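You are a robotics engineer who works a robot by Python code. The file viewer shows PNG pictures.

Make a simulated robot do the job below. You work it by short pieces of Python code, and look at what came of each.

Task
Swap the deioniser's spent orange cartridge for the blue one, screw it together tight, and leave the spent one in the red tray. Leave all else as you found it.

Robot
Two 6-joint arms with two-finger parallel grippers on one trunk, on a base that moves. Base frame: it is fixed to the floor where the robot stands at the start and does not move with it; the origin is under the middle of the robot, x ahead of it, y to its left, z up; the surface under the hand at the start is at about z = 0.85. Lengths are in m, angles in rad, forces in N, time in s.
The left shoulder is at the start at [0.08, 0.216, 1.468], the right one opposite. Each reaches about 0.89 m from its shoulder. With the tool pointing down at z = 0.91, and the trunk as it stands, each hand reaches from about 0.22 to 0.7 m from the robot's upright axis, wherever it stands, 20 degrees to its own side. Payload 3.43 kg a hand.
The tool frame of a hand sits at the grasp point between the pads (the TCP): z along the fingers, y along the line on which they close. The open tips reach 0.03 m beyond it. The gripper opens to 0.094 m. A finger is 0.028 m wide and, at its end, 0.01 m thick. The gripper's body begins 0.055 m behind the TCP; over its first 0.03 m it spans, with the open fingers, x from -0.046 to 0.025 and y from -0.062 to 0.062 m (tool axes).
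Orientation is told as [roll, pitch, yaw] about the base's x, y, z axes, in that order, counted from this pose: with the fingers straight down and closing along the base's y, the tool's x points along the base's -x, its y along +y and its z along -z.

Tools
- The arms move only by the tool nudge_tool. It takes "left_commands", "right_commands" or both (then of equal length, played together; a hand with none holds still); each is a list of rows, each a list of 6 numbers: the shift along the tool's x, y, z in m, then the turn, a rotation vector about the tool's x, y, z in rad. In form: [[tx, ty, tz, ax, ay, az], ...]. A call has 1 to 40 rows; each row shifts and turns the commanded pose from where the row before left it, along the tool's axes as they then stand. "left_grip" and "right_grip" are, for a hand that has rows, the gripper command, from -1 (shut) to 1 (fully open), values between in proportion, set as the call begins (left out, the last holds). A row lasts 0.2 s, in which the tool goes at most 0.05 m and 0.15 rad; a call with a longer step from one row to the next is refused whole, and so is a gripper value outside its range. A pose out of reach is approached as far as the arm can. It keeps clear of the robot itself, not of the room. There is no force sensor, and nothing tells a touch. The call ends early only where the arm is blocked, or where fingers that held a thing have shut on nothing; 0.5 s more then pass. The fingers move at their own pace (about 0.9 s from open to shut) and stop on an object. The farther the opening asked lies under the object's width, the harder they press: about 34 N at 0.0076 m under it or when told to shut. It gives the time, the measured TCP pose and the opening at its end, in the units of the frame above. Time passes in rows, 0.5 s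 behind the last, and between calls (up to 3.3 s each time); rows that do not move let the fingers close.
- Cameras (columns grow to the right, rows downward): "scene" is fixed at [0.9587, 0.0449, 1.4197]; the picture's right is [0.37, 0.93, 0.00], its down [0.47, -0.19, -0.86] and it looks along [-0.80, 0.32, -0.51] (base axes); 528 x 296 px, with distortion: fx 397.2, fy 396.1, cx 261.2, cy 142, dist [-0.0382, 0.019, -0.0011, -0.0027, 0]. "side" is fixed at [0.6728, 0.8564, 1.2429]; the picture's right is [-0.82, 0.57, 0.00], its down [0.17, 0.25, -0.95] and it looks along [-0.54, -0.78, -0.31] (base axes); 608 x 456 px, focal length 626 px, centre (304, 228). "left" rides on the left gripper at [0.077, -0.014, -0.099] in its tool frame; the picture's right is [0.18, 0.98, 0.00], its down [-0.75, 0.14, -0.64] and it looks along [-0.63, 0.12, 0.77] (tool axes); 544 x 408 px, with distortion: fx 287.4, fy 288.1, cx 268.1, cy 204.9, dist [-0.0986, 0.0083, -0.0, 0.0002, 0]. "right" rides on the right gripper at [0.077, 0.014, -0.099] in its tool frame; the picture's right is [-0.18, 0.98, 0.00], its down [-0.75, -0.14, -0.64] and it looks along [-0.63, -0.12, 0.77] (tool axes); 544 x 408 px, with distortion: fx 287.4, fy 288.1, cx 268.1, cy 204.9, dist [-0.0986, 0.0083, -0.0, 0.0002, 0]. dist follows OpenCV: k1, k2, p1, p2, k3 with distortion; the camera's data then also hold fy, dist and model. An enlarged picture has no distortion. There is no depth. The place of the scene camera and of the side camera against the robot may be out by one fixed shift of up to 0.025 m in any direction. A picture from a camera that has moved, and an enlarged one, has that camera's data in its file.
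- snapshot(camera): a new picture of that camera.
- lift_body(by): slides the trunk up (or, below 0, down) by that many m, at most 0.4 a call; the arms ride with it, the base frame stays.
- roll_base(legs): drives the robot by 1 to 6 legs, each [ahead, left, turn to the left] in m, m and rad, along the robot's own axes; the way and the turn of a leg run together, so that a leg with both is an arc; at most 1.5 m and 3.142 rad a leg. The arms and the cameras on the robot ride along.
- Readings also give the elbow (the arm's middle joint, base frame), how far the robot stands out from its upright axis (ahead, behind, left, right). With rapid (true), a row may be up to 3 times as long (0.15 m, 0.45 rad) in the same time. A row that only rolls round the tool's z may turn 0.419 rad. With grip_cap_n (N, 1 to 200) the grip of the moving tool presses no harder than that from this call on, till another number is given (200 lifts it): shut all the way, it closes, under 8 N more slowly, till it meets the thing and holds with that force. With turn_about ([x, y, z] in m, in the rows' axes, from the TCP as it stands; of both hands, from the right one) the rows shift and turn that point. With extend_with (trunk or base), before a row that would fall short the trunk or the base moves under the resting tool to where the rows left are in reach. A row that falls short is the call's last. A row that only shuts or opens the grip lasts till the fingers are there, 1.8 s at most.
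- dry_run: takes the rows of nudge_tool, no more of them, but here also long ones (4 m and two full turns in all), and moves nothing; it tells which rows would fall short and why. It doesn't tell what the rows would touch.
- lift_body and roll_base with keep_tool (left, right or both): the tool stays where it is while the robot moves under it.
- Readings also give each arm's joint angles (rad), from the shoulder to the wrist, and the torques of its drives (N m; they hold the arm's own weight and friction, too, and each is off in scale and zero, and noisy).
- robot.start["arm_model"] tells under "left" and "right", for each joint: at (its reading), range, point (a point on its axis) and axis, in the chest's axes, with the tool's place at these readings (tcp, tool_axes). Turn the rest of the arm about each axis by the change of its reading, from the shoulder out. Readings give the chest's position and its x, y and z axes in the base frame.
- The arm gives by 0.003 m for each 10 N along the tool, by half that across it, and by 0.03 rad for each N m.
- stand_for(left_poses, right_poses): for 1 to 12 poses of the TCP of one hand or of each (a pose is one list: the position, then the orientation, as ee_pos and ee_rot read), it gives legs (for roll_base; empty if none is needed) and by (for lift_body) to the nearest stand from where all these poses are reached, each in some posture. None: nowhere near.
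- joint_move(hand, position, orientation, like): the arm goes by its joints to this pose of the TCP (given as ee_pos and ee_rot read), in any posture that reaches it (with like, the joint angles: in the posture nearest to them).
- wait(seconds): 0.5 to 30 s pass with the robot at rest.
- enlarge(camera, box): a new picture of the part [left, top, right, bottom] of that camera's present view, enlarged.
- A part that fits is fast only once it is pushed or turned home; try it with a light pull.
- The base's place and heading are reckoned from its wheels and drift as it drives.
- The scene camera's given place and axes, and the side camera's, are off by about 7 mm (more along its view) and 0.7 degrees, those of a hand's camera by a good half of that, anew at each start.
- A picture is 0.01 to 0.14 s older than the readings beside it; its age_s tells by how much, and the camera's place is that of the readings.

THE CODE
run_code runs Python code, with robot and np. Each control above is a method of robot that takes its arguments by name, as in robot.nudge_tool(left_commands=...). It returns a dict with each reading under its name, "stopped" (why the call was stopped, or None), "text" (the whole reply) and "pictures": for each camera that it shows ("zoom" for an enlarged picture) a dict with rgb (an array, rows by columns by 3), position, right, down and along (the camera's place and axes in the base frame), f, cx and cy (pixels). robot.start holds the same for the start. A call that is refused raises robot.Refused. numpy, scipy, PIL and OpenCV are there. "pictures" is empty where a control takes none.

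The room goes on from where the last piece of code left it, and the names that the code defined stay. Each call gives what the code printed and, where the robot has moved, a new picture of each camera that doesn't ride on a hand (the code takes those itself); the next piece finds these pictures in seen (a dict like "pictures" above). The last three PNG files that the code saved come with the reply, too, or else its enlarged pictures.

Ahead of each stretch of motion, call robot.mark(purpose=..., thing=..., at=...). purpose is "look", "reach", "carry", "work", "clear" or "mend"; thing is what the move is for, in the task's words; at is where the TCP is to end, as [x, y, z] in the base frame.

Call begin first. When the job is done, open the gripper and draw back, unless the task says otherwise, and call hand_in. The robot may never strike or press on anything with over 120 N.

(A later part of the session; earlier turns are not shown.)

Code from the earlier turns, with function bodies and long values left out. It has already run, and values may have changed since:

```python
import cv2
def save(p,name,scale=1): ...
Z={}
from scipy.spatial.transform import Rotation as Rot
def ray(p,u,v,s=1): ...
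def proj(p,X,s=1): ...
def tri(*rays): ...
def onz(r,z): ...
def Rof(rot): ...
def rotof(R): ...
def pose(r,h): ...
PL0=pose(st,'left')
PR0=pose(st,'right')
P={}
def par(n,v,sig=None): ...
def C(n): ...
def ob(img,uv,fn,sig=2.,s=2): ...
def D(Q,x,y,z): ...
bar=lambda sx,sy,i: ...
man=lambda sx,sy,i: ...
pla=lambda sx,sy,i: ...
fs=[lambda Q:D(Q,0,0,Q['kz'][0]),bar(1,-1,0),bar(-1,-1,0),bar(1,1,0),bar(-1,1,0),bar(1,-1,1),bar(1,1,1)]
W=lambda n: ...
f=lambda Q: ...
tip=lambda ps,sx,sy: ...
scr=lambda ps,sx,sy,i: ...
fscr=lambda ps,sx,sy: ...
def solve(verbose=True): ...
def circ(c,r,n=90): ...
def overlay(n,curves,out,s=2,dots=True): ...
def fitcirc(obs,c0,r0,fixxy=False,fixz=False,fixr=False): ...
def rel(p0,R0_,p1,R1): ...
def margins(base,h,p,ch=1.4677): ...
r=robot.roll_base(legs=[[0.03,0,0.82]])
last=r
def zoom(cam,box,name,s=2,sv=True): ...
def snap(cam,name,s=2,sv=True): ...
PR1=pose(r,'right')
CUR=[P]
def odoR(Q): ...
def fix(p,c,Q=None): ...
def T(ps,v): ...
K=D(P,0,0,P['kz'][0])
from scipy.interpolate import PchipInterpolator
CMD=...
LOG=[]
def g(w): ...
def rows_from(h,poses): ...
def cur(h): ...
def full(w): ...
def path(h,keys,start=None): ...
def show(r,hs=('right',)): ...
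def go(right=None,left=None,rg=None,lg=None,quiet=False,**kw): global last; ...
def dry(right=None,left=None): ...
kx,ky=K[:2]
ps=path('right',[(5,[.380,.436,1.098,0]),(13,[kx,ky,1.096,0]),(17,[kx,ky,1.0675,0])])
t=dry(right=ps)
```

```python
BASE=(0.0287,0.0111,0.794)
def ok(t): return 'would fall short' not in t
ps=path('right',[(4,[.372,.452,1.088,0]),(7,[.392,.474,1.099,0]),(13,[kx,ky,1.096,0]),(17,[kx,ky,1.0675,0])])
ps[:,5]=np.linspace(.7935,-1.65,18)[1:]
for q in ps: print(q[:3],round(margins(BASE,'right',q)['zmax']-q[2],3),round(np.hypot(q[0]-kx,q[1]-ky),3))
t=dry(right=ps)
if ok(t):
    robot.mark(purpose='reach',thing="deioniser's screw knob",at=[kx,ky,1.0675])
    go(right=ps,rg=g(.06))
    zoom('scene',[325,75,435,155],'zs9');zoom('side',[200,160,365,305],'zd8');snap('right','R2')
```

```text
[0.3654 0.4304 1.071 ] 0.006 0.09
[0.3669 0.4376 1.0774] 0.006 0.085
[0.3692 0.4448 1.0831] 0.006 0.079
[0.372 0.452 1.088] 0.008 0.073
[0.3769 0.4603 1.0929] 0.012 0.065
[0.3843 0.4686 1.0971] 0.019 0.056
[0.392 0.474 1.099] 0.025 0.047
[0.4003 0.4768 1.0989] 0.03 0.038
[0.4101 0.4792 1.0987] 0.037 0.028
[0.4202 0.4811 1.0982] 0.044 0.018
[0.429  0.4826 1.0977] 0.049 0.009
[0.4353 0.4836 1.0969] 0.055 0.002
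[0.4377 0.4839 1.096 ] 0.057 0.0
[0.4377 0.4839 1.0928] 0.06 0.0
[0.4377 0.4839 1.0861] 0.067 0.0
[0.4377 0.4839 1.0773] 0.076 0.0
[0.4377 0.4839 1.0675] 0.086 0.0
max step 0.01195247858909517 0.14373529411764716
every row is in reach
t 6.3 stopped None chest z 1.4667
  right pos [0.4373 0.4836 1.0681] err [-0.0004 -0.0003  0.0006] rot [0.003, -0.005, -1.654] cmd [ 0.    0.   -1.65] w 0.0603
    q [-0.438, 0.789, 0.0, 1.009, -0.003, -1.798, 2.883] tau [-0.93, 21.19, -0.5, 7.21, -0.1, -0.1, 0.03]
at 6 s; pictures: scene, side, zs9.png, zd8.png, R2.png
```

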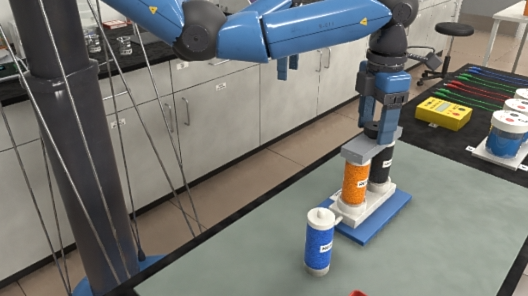

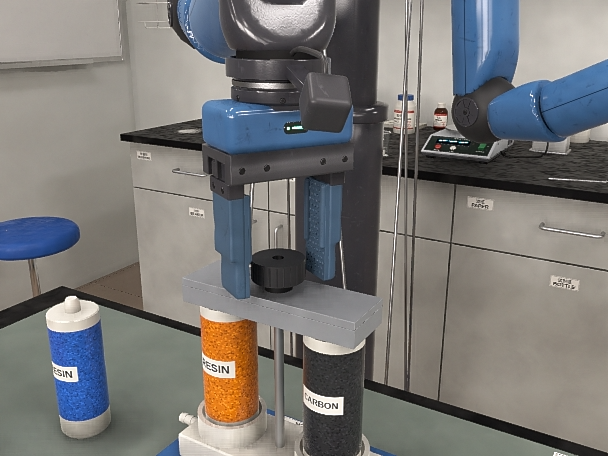

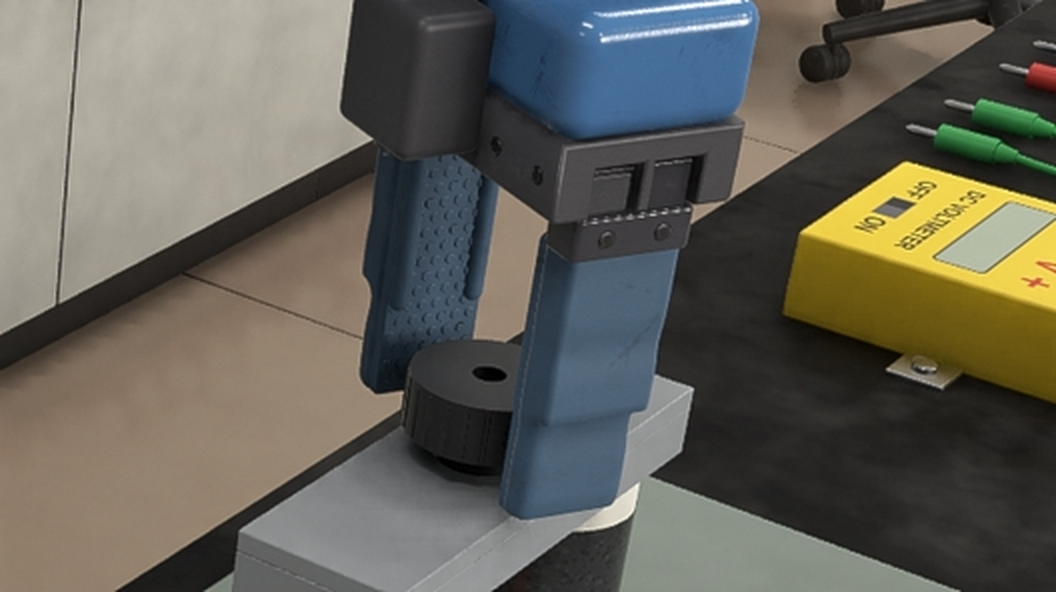

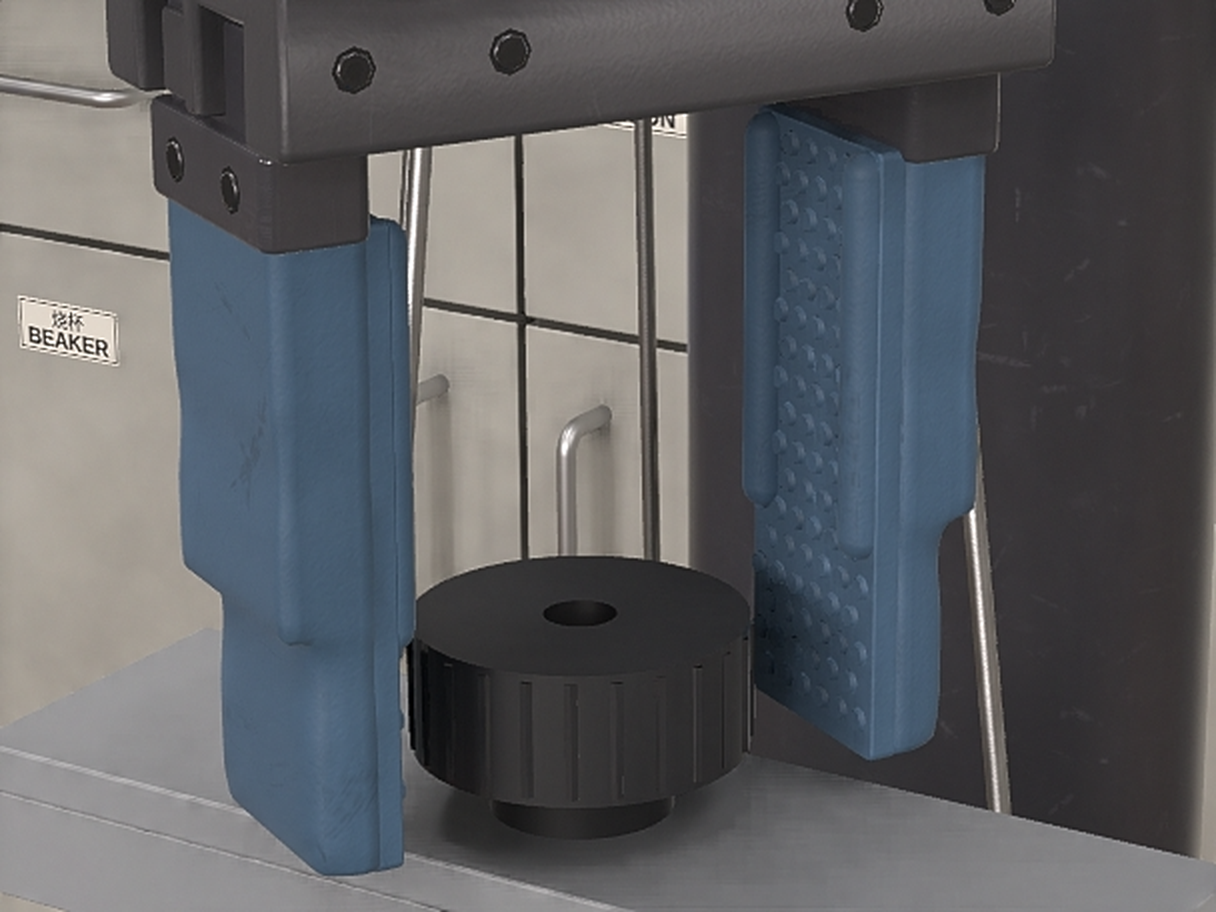

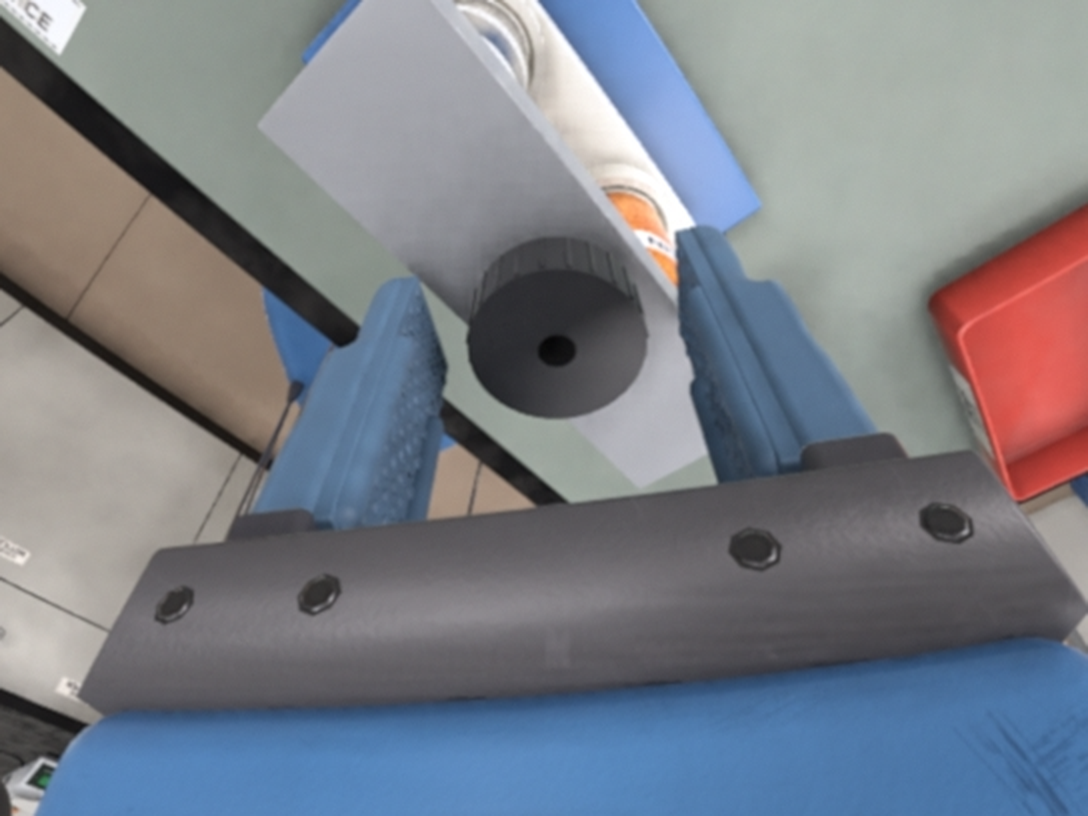

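```python
PR2=pose(last,'right')
for uv,a in zip([(353,70),(510,51),(864,10)],[(1,0),(1,1),(-1,1)]): ob('zd8',uv,scr(PR2,1,*a))
ob('zd8',(175,160),fscr(PR2,-1,1));ob('zd8',(230,190),fscr(PR2,1,1))
ob('zd8',(403,865),tip(PR2,1,1),3);ob('zd8',(868,760),tip(PR2,1,-1),3)
ob('zs9',(606,239),fscr(PR2,-1,1));ob('zs9',(662,231),fscr(PR2,1,1));ob('zs9',(537,176),scr(PR2,-1,1,0));ob('zs9',(496,146),scr(PR2,-1,1,1))
ob('R2',(557,350),fs[0],1.5);ob('R2',(258,125),bar(-1,1,0));ob('R2',(640,487),bar(-1,-1,0));ob('R2',(762,206),pla(1,-1,0))
ob('R2',(418,277),tip(PR2,1,-1),3);ob('R2',(676,231),tip(PR2,1,1),3)
solve(False)
K=D(P,0,0,P['kz'][0]);print(K,P['dz'],P['bar'],P['right'],P['tip'])
print('knob in tool',PR2[1].T@(K-PR2[0]),'world offset',K-T(PR2,[0,0,PR2[0][2]-K[2]]))
print('hand cam only',onz(ray(C('R2'),557,350,2),K[2]))
```

```text
rms 0.688146270663686 [('R0', (np.float64(433.0), np.float64(17.0)), array([-0.1,  3.6]))]
[0.4383 0.4833 1.0581] [0.4383 0.4833 0.4225] [0.0227 0.0746 1.0338 1.0143] [-0.0055  0.0029  0.008  -0.0001  0.0007  0.001 ] [0.0135 0.0299 0.0008]
knob in tool [-0.0002  0.001   0.01  ] world offset [ 0.001  -0.0003 -0.    ]
hand cam only [0.4385 0.4832 1.0581]
at 6 s; pictures: none, as the robot has not moved
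```

```python
kx,ky=0.4385,0.4835;kz=1.068
def shift_between(a,b,uv,h=22):
    A=cv2.cvtColor(Z[a]['rgb'].astype(np.uint8),cv2.COLOR_RGB2GRAY);Bm=cv2.cvtColor(Z[b]['rgb'].astype(np.uint8),cv2.COLOR_RGB2GRAY)
    u,v=int(uv[0]/2),int(uv[1]/2);t=A[v-h:v+h,u-h:u+h]
    m=cv2.matchTemplate(Bm,t,cv2.TM_CCOEFF_NORMED);_,s,_,l=cv2.minMaxLoc(m)
    return (l[0]+h-u,l[1]+h-v,round(s,2))
def plate_check():
    zoom('scene',[310,175,425,248],'pc',sv=False)
    print('plate shift px (0.5mm each)',shift_between('zs3','pc',(880,170)),shift_between('zs3','pc',(497,540)))
robot.mark(purpose='reach',thing="deioniser's screw knob",at=[kx,ky,kz])
go(right=[full([kx,ky,kz,-1.65])],rg=-1)
zoom('side',[170,235,395,365],'k0')
robot.mark(purpose='work',thing="deioniser's screw knob",at=[kx,ky,kz])
go(right=path('right',[(4,[kx,ky,kz,-1.35])]))
plate_check();zoom('side',[170,235,395,365],'k1');snap('right','R3')
```

```text
t 7.6 stopped None chest z 1.4667
  right pos [0.4395 0.4836 1.0674] err [ 0.001   0.0001 -0.0006] rot [0.003, -0.005, -1.654] cmd [ 0.    0.   -1.65] w 0.0386
    q [-0.436, 0.787, 0.0, 1.011, -0.003, -1.799, 2.882] tau [-0.8, 21.11, -0.46, 6.83, -0.04, 0.11, 0.07]
t 8.8 stopped None chest z 1.4671
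  right pos [0.4395 0.4836 1.0675] err [ 0.001   0.0001 -0.0005] rot [0.003, -0.003, -1.35] cmd [ 0.    0.   -1.35] w 0.0386
    q [-0.436, 0.785, 0.0, 1.014, -0.003, -1.799, 2.58] tau [0.75, 21.83, -0.62, 6.67, -0.61, 0.1, 0.02]
plate shift px (0.5mm each) (0, 0, 0.99) (0, 0, 1.0)
at 9 s; pictures: scene, side, k0.png, k1.png, R3.png
```

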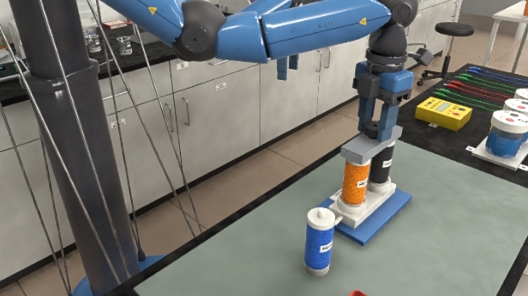

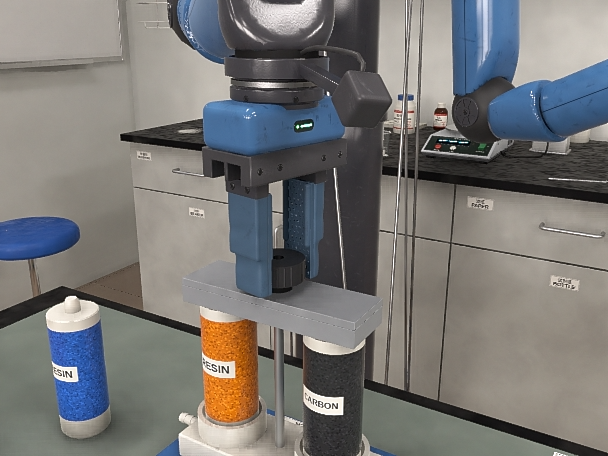

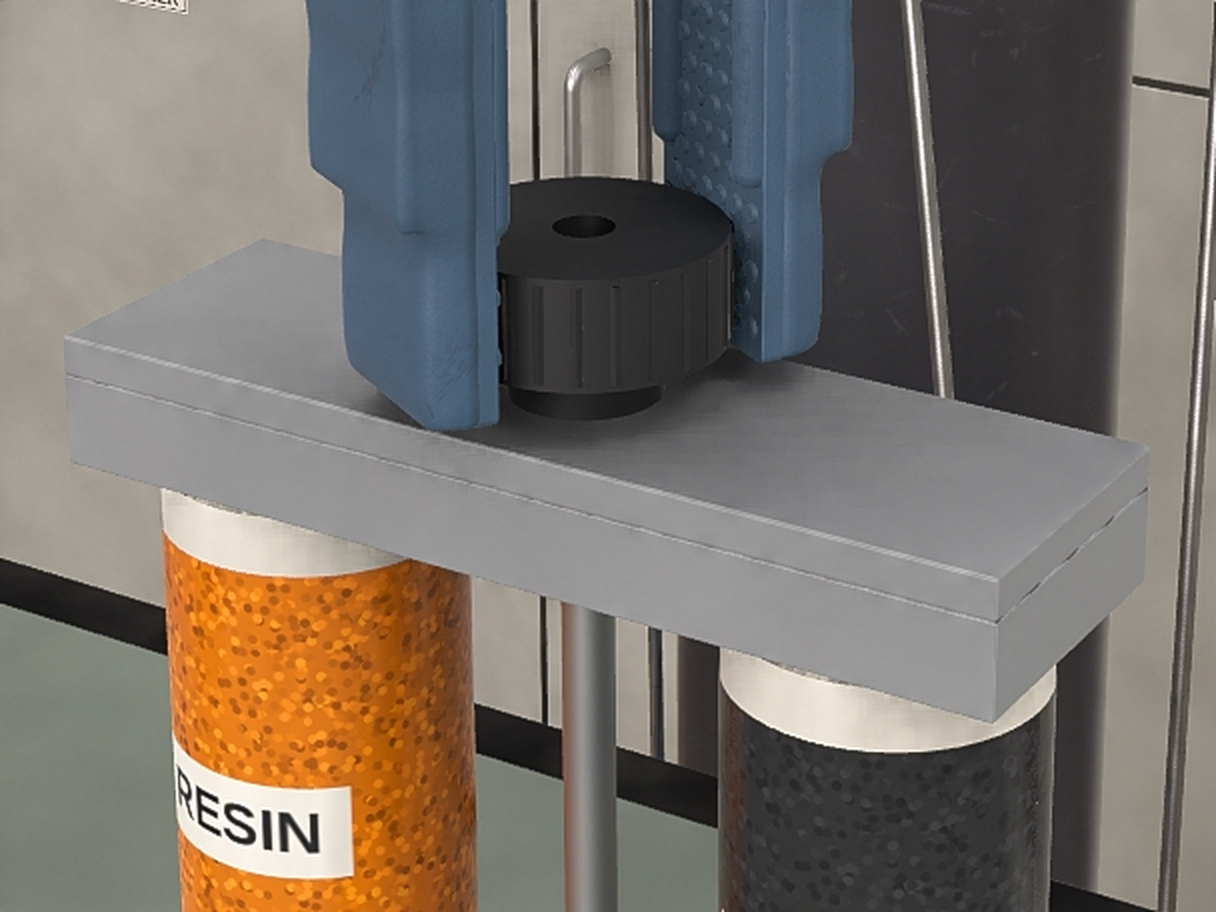

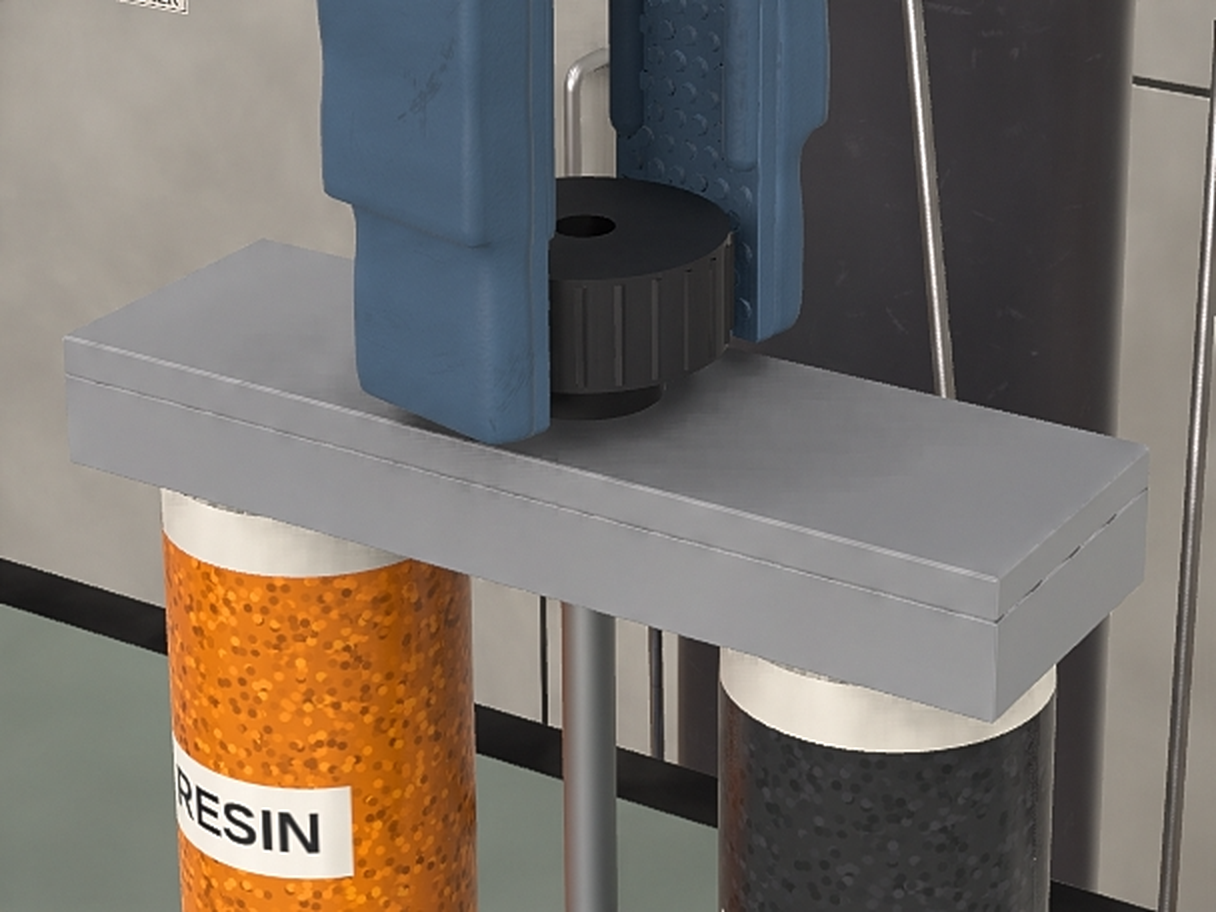

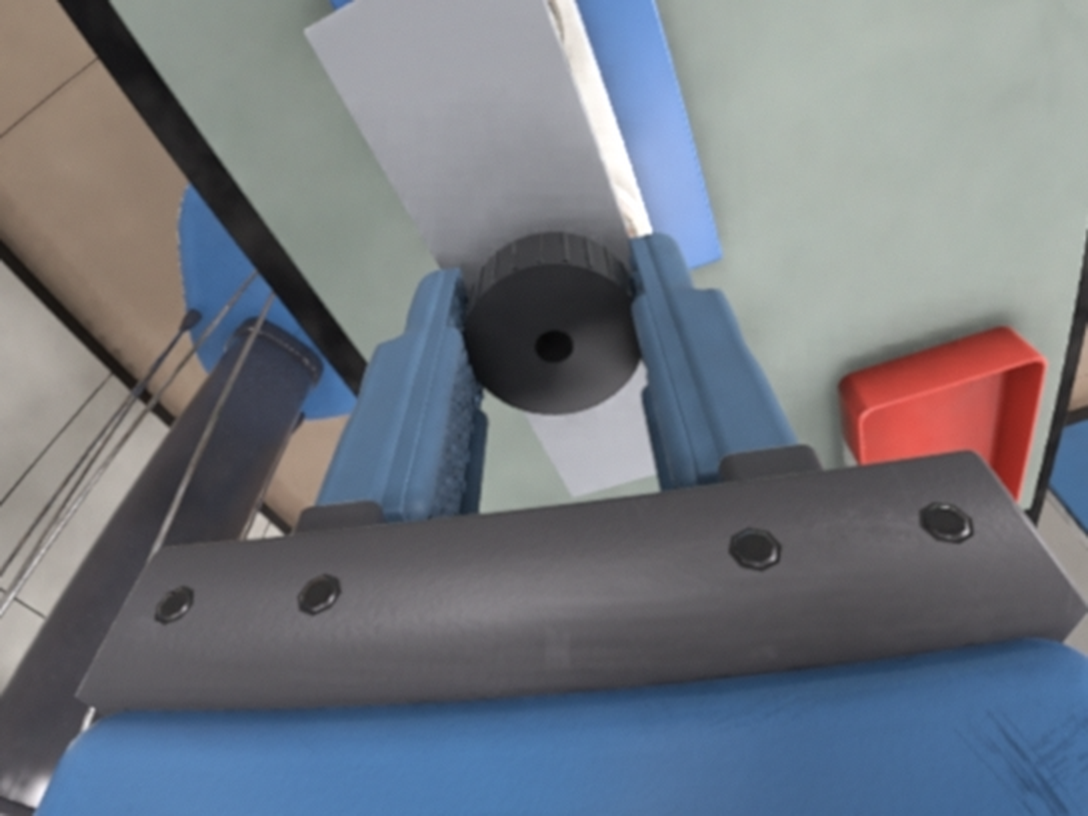

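```python
def turn(yaw,z,step=.38,**kw):
    c=cur('right');n=int(np.ceil(abs(yaw-c[5])/step))
    return go(right=np.linspace(c,full([kx,ky,z,yaw]),n+1)[1:],**kw)
robot.mark(purpose='work',thing="deioniser's screw knob",at=[kx,ky,kz+.0015])
try: turn(1.49,kz+.0015)
except robot.Refused as e:
    print(e);turn(1.49,kz+.0015,rapid=True)
plate_check();zoom('side',[170,235,395,365],'k2');snap('right','R4')
```

```text
t 10.7 stopped None chest z 1.4671
  right pos [0.4388 0.4824 1.069 ] err [ 0.0003 -0.0011 -0.0005] rot [0.004, -0.003, 1.49] cmd [0.   0.   1.49] w 0.0386
    q [-0.433, 0.782, 0.0, 1.021, 0.003, -1.801, -0.264] tau [0.72, 23.21, -0.51, 7.36, -0.64, 0.15, 0.01]
plate shift px (0.5mm each) (0, 0, 0.99) (0, 0, 1.0)
at 11 s; pictures: scene, side, k2.png, R4.png
```

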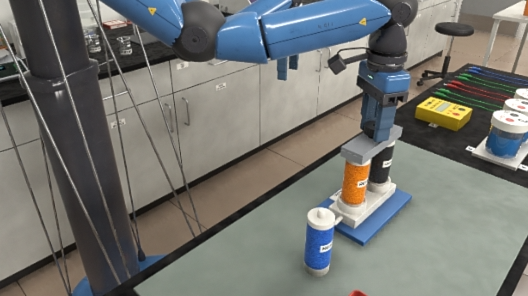

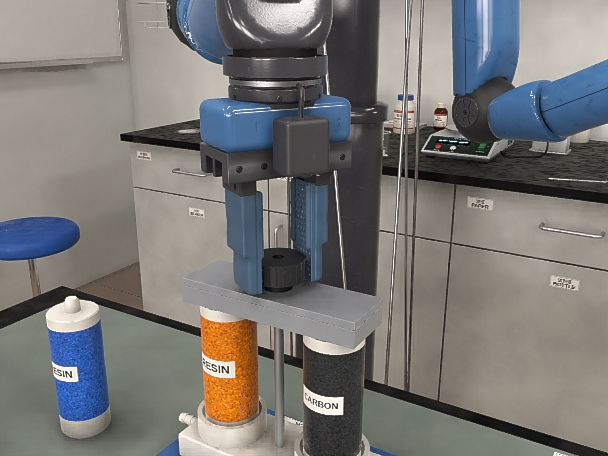

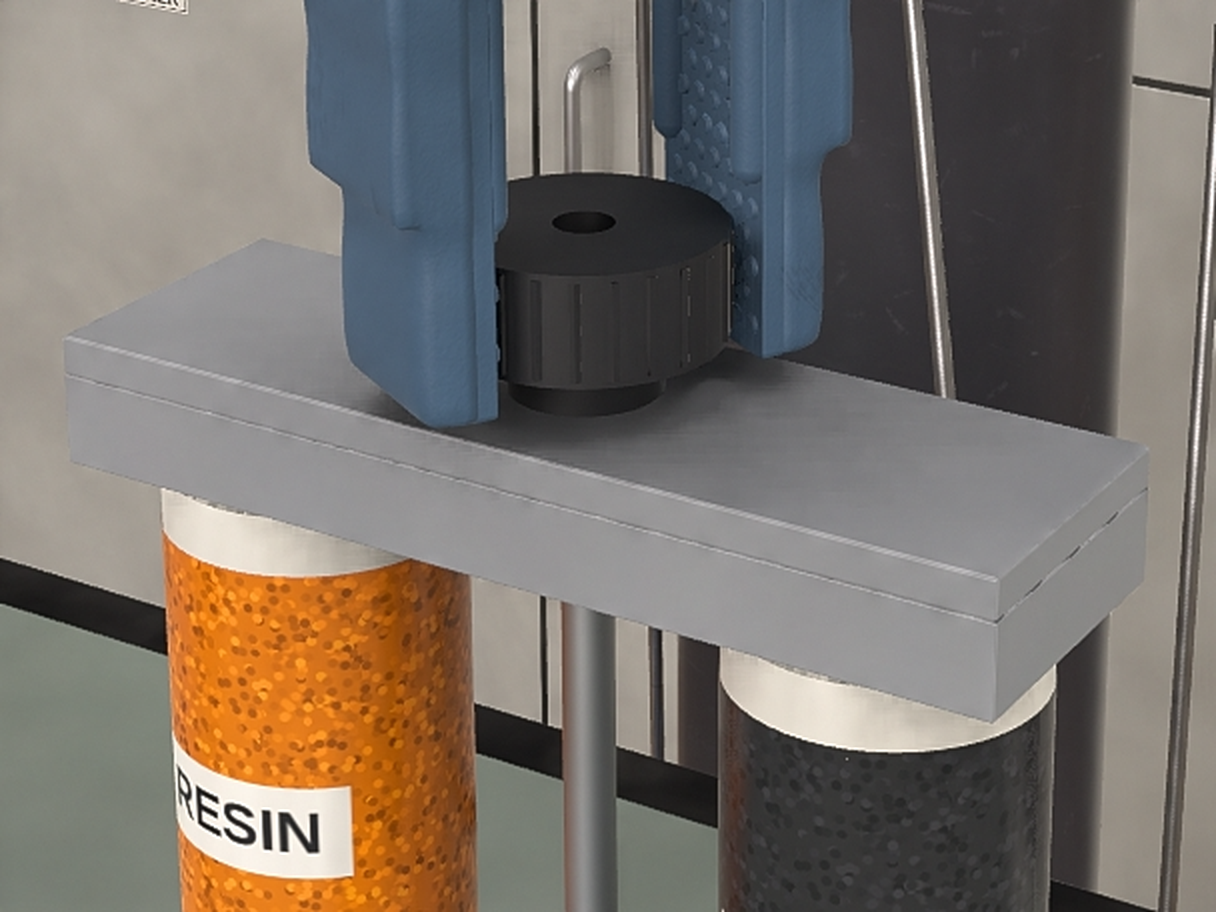

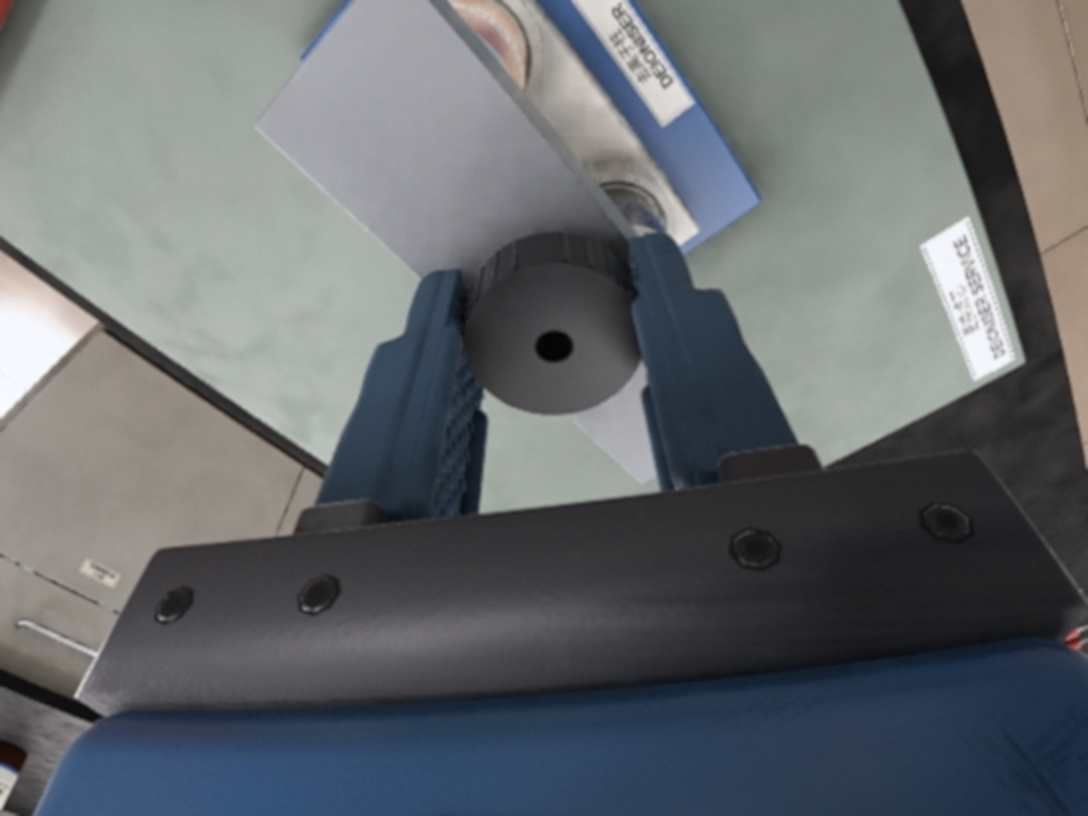

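```python
from scipy.ndimage import gaussian_filter1d
def knob_edges(n):
    im=Z[n]['rgb'].astype(float).mean(2)
    pr=gaussian_filter1d(im[:,289:297].mean(1),.7);d=np.gradient(pr)
    def pk(a,b,sg):
        i=a+np.argmax(sg*d[a:b]);y0,y1,y2=sg*d[i-1:i+2];return i+.5*(y0-y2)/(y0-2*y1+y2)
    return pk(40,100,-1),pk(160,216,1)
def zpx(n,v,rad):
    o,d=ray(C(n),292.5,v);hd=np.linalg.norm(d[:2]);dist=np.linalg.norm(K[:2]-o[:2])-rad
    return o[2]+d[2]*dist/hd
def knob_rise(n):
    a,b=knob_edges(n);a0,b0=knob_edges('zd3')
    return round(1000*(zpx(n,a,-.02)-zpx(n,a0,-.02)),2),round(1000*(zpx(n,b,.011)-zpx(n,b0,.011)),2)
for n in('k0','k1','k2'): print(n,knob_edges(n),knob_rise(n))
kx,ky=0.4388,0.4833
robot.mark(purpose='work',thing="deioniser's screw knob",at=[kx,ky,kz+.0022])
turn(4.12,kz+.0022)
plate_check();zoom('side',[170,235,395,365],'k3');print(knob_rise('k3'))
```

```text
k0 (np.float64(87.8581055738115), np.float64(209.943224907716)) (np.float64(-0.01), np.float64(-0.02))
k1 (np.float64(87.73561870316043), np.float64(209.7672440144312)) (np.float64(0.02), np.float64(0.04))
k2 (np.float64(85.85171404468909), np.float64(208.14380831418538)) (np.float64(0.59), np.float64(0.52))
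t 12.5 stopped None chest z 1.4671
  right pos [0.4391 0.4823 1.0701] err [ 0.0003 -0.001  -0.0001] rot [0.001, -0.001, -2.163] cmd [0.   0.   4.12] w 0.0386
    q [-0.435, 0.785, 0.0, 1.018, -0.002, -1.805, -2.894] tau [1.31, 24.16, -0.3, 8.36, -0.63, 0.19, 0.01]
plate shift px (0.5mm each) (0, 0, 0.99) (0, 0, 1.0)
(np.float64(1.09), np.float64(1.06))
at 13 s; pictures: scene, side, k3.png
```

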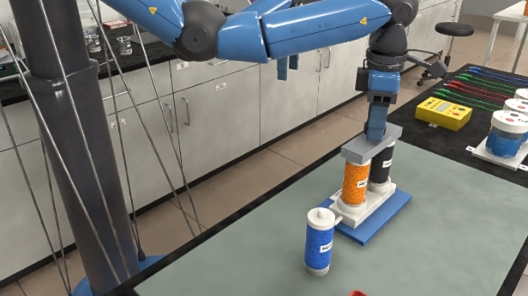

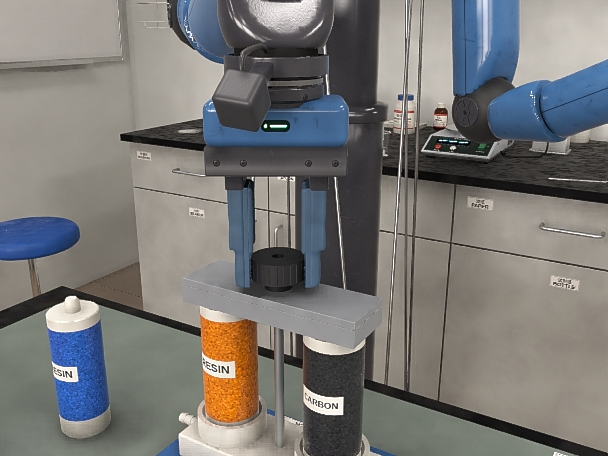

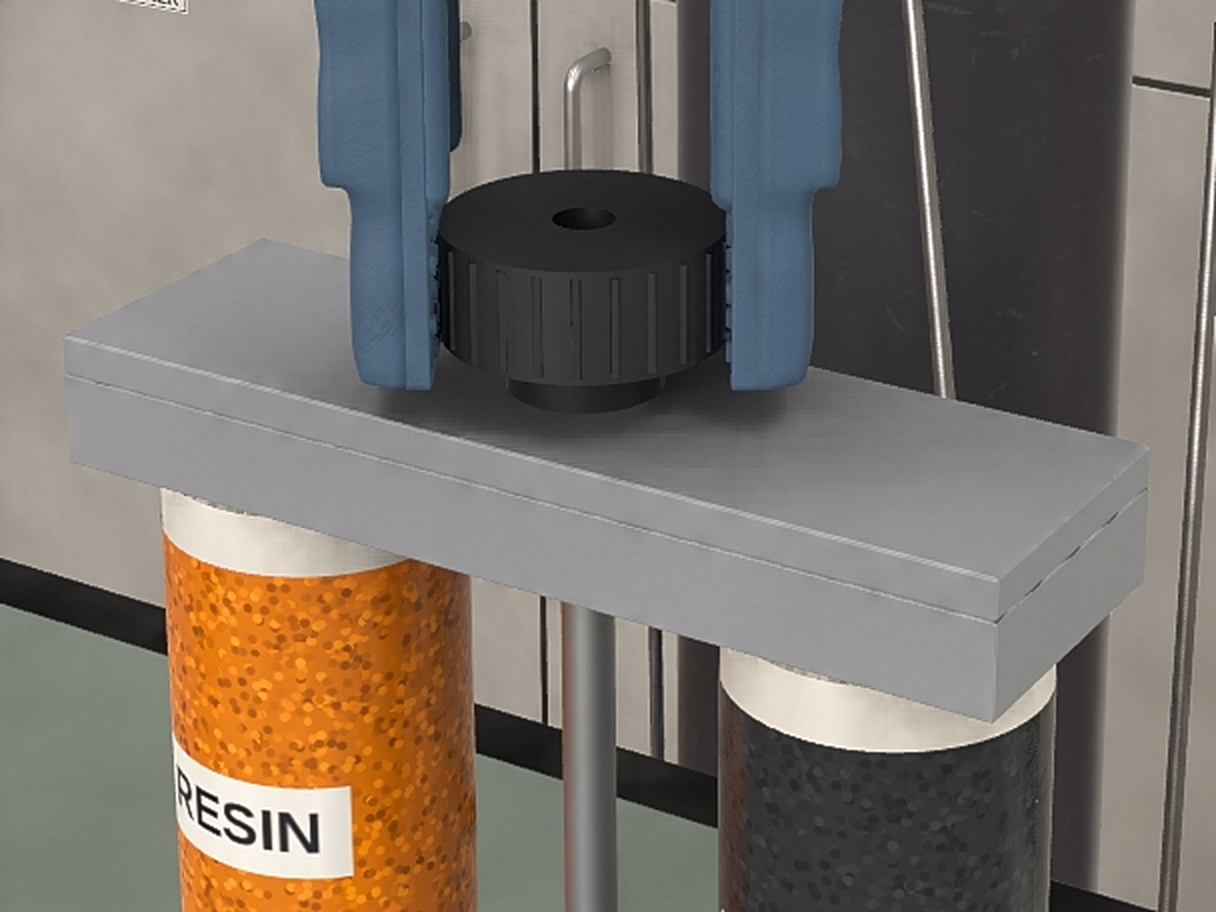

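```python
kx,ky=0.4389,0.4831
def rewind(yaw,z):
    c=cur('right');n=int(np.ceil(abs(yaw-c[5])/.415))
    ps=np.vstack([c,np.linspace(c,full([kx,ky,z,yaw]),n+1)[1:]])
    r=go(right=ps,rg=g(.052),quiet=True)
    if r['stopped']: return r
    return go(right=[cur('right')],rg=-1,quiet=True)
rise=.00108;total=5.77
for i in range(2):
    robot.mark(purpose='work',thing="deioniser's screw knob",at=[kx,ky,kz+rise+.0025])
    r=rewind(-1.67,kz+rise);show(r)
    if r['stopped']: break
    r=turn(4.12,kz+rise+.0025,step=.4);total+=5.79
    plate_check();zoom('side',[170,235,395,365],'k4');nr=np.mean(knob_rise('k4'))/1000;print('total',total,'rise',nr)
    free=nr-rise>.0017;rise0=rise;rise=nr
    if free or r['stopped']: break
print(free)
```

```text
t 17.4 stopped None chest z 1.4681
  right pos [0.4392 0.4825 1.0697] err [ 0.0003 -0.0006  0.0006] rot [-0.004, -0.004, -1.673] cmd [ 0.    0.   -1.67] w 0.0387
    q [-0.433, 0.785, 0.0, 1.016, 0.002, -1.806, 2.899] tau [0.84, 22.95, -0.25, 7.01, -0.47, 0.12, 0.04]
t 20.9 stopped None chest z 1.4689
  right pos [0.438  0.4818 1.0701] err [-0.0009 -0.0013 -0.0015] rot [-0.004, -0.002, -2.163] cmd [0.   0.   4.12] w 0.0387
    q [-0.433, 0.785, 0.0, 1.019, 0.003, -1.806, -2.894] tau [0.7, 24.55, -0.39, 8.46, -0.65, 0.55, 0.02]
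plate shift px (0.5mm each) (0, 0, 0.99) (0, 0, 1.0)
total 11.559999999999999 rise 0.0007050000000000001
t 25.9 stopped None chest z 1.4682
  right pos [0.4389 0.484  1.0701] err [0.     0.0009 0.0014] rot [-0.001, -0.002, -1.673] cmd [ 0.    0.   -1.67] w 0.0385
    q [-0.435, 0.787, 0.0, 1.014, 0.002, -1.803, 2.901] tau [0.94, 22.83, -0.55, 6.73, -0.48, 0.0, 0.06]
t 29.4 stopped None chest z 1.4676
  right pos [0.4396 0.4835 1.0713] err [0.0007 0.0004 0.0001] rot [-0.003, -0.002, -2.165] cmd [0.   0.   4.12] w 0.0385
    q [-0.435, 0.784, 0.0, 1.025, 0.002, -1.808, -2.889] tau [-0.06, 24.15, -0.48, 7.65, -0.27, -0.19, 0.1]
plate shift px (0.5mm each) (0, 0, 0.99) (0, 0, 1.0)
total 17.349999999999998 rise 0.00346
True
at 29 s; pictures: scene, side, k4.png
```

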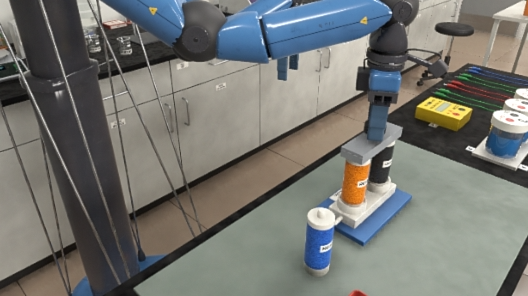

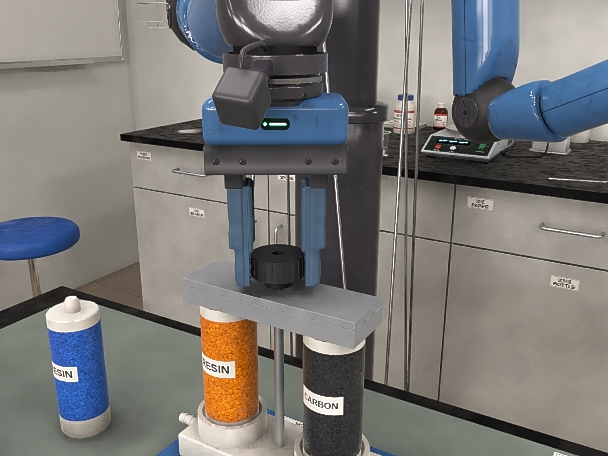

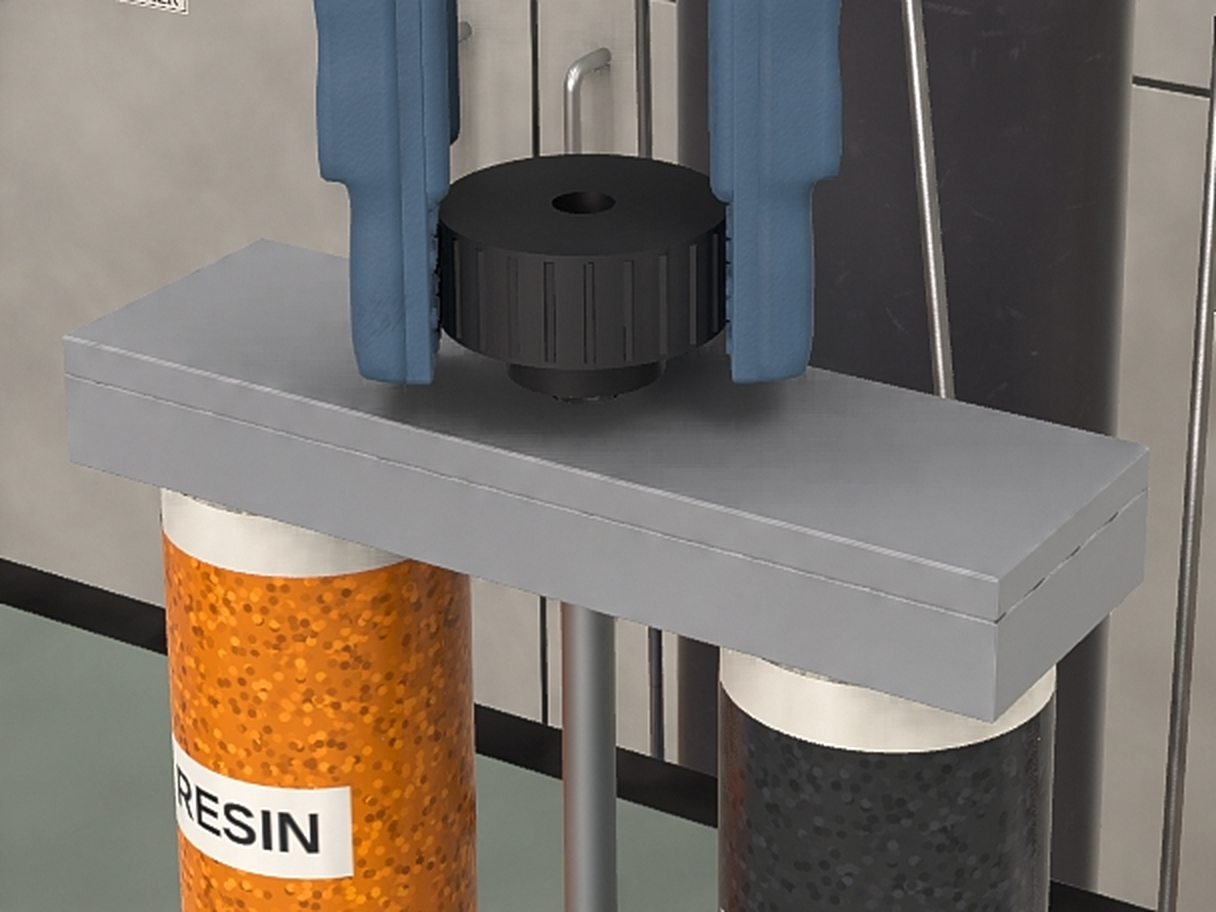

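```python
print(knob_rise('k4'))
robot.mark(purpose='work',thing="deioniser's screw knob",at=[kx,ky,kz+rise+.0027])
r=rewind(-1.67,kz+rise);show(r)
zoom('side',[170,235,395,365],'k5a',sv=False);print(knob_rise('k5a'))
r=turn(4.12,kz+rise+.0027,step=.4);total+=5.79
plate_check();zoom('side',[170,235,395,365],'k5');print(total,total/2/np.pi*1.25,knob_rise('k5'))
zoom('side',[235,240,325,305],'k5z')
```

```text
(np.float64(3.41), np.float64(3.51))
t 34.6 stopped None chest z 1.4679
  right pos [0.4381 0.4819 1.072 ] err [-0.0008 -0.0012  0.0005] rot [-0.001, -0.002, -1.671] cmd [ 0.    0.   -1.67] w 0.0386
    q [-0.433, 0.787, 0.0, 1.025, 0.002, -1.813, 2.897] tau [0.64, 21.79, -0.49, 6.46, -0.53, 0.09, 0.07]
(np.float64(3.41), np.float64(3.47))
t 38.1 stopped None chest z 1.467
  right pos [0.4387 0.4834 1.0748] err [-0.0002  0.0003  0.0006] rot [-0.001, -0.003, -2.163] cmd [0.   0.   4.12] w 0.0386
    q [-0.435, 0.785, 0.0, 1.031, 0.003, -1.819, -2.892] tau [0.8, 23.43, -0.29, 7.79, -0.87, -0.03, -0.02]
plate shift px (0.5mm each) (0, 0, 0.99) (0, 0, 1.0)
23.139999999999997 4.603556728933072 (np.float64(4.58), np.float64(4.64))
at 38 s; pictures: scene, side, k5.png, k5z.png
```

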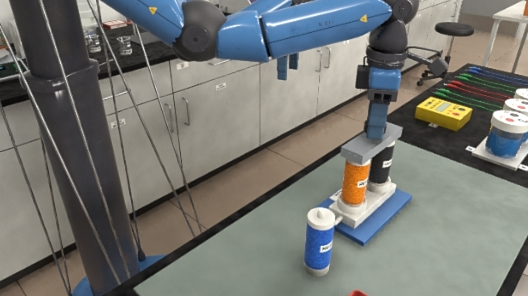

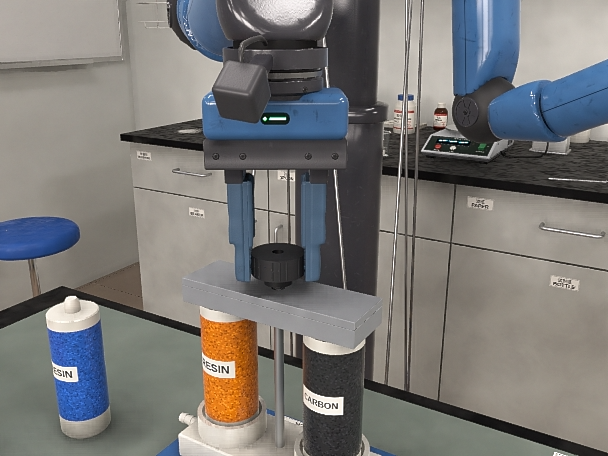

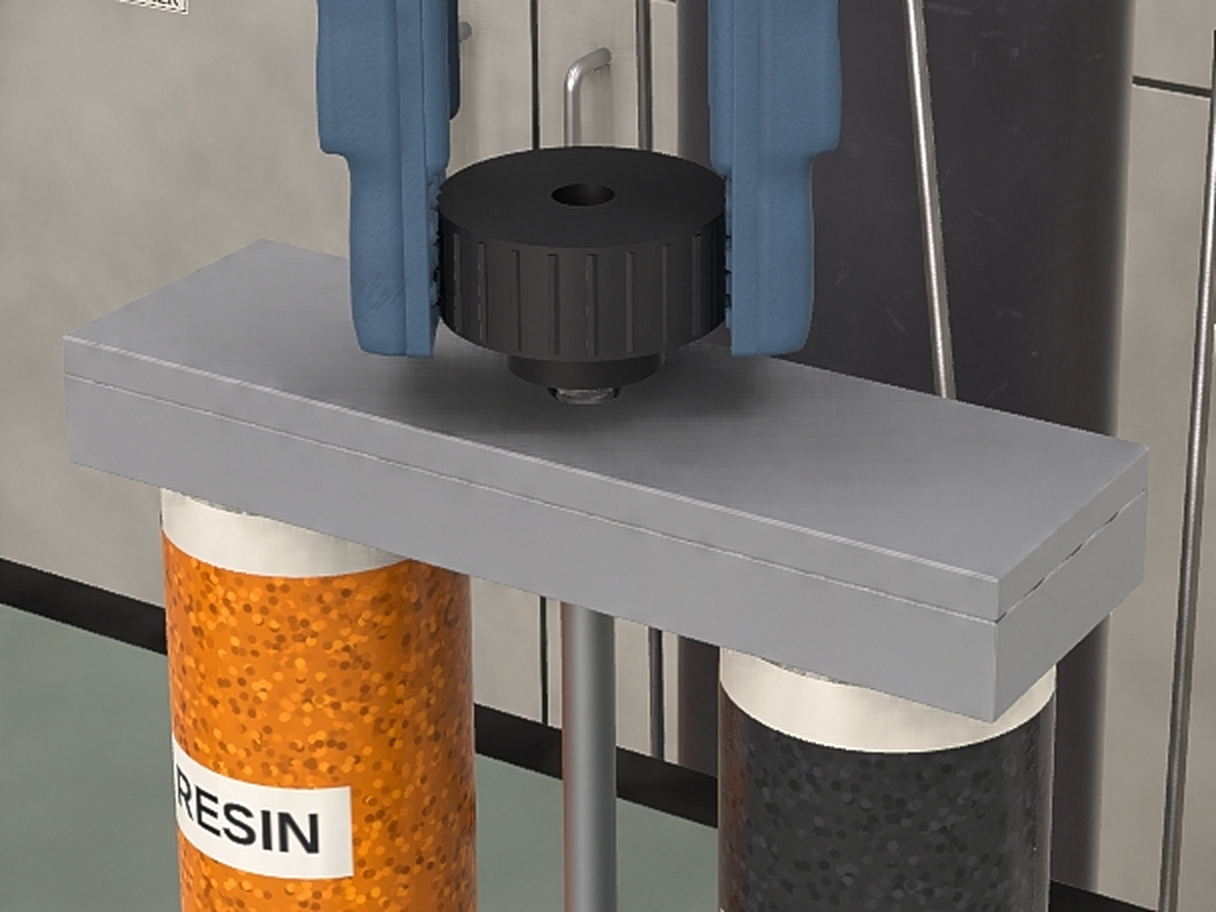

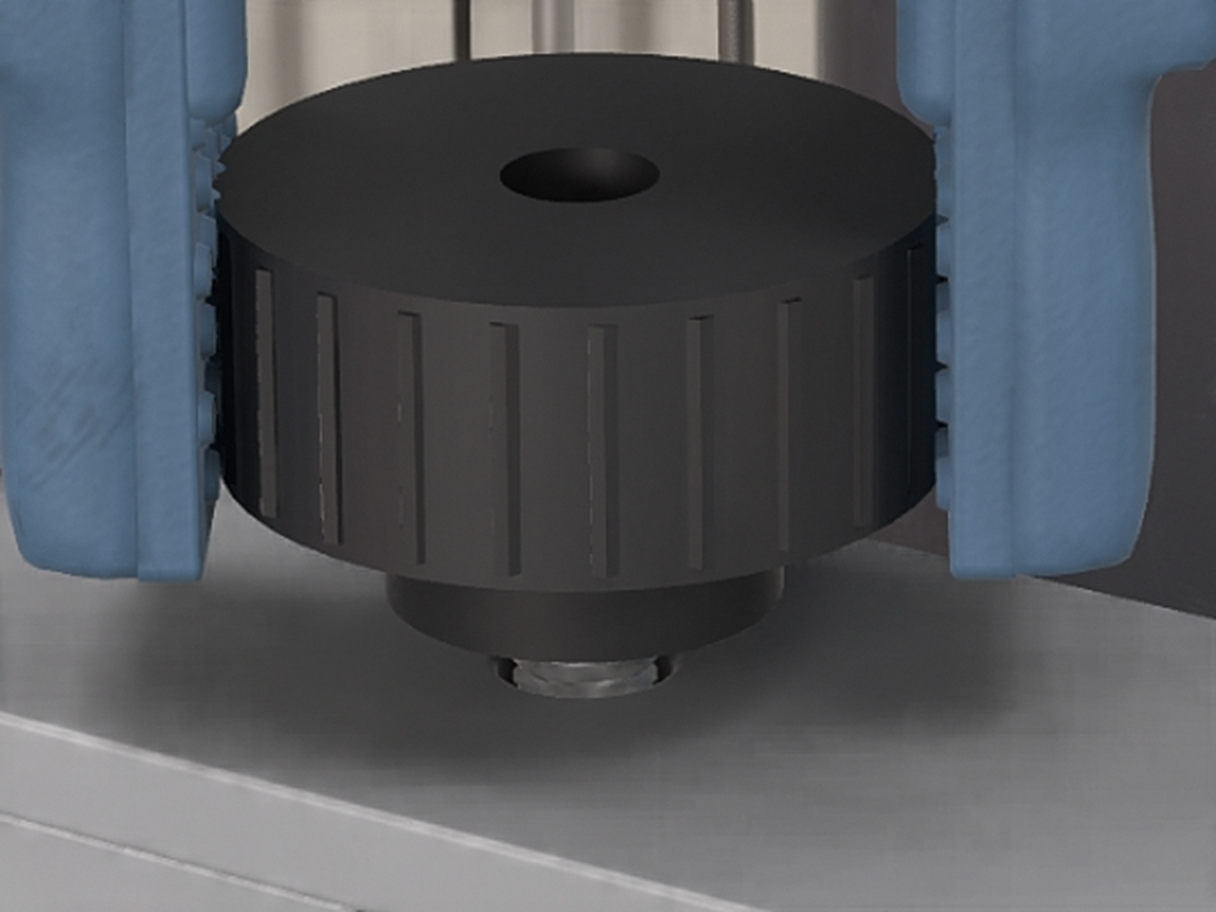

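```python
rise=.0046
for i in range(3):
    robot.mark(purpose='work',thing="deioniser's screw knob",at=[kx,ky,kz+rise+.0027])
    r=rewind(-1.67,kz+rise)
    if r['stopped']: break
    r=turn(4.12,kz+rise+.0027,step=.4);total+=5.79
    plate_check();zoom('side',[170,235,395,365],'k6');nr=knob_rise('k6');pred=total/2/np.pi*1.25;print('total',total,'pred',pred,'rise',nr)
    rise0=rise;rise=nr[0]/1000
    if abs(nr[0]-pred)>.25 or r['stopped']: break
zoom('side',[235,235,325,300],'k6z')
```

```text
t 46.4 stopped None chest z 1.4686
  right pos [0.4392 0.4831 1.0787] err [0.0003 0.     0.0034] rot [0.003, -0.001, -2.16] cmd [0.   0.   4.12] w 0.0386
    q [-0.436, 0.791, 0.0, 1.033, -0.003, -1.826, -2.896] tau [-0.64, 22.2, -0.43, 6.52, -0.07, -0.11, 0.07]
plate shift px (0.5mm each) (0, 0, 0.99) (0, 0, 1.0)
total 28.929999999999996 pred 5.755440629560664 rise (np.float64(7.63), np.float64(7.2))
at 46 s; pictures: scene, side, k6.png, k6z.png
```

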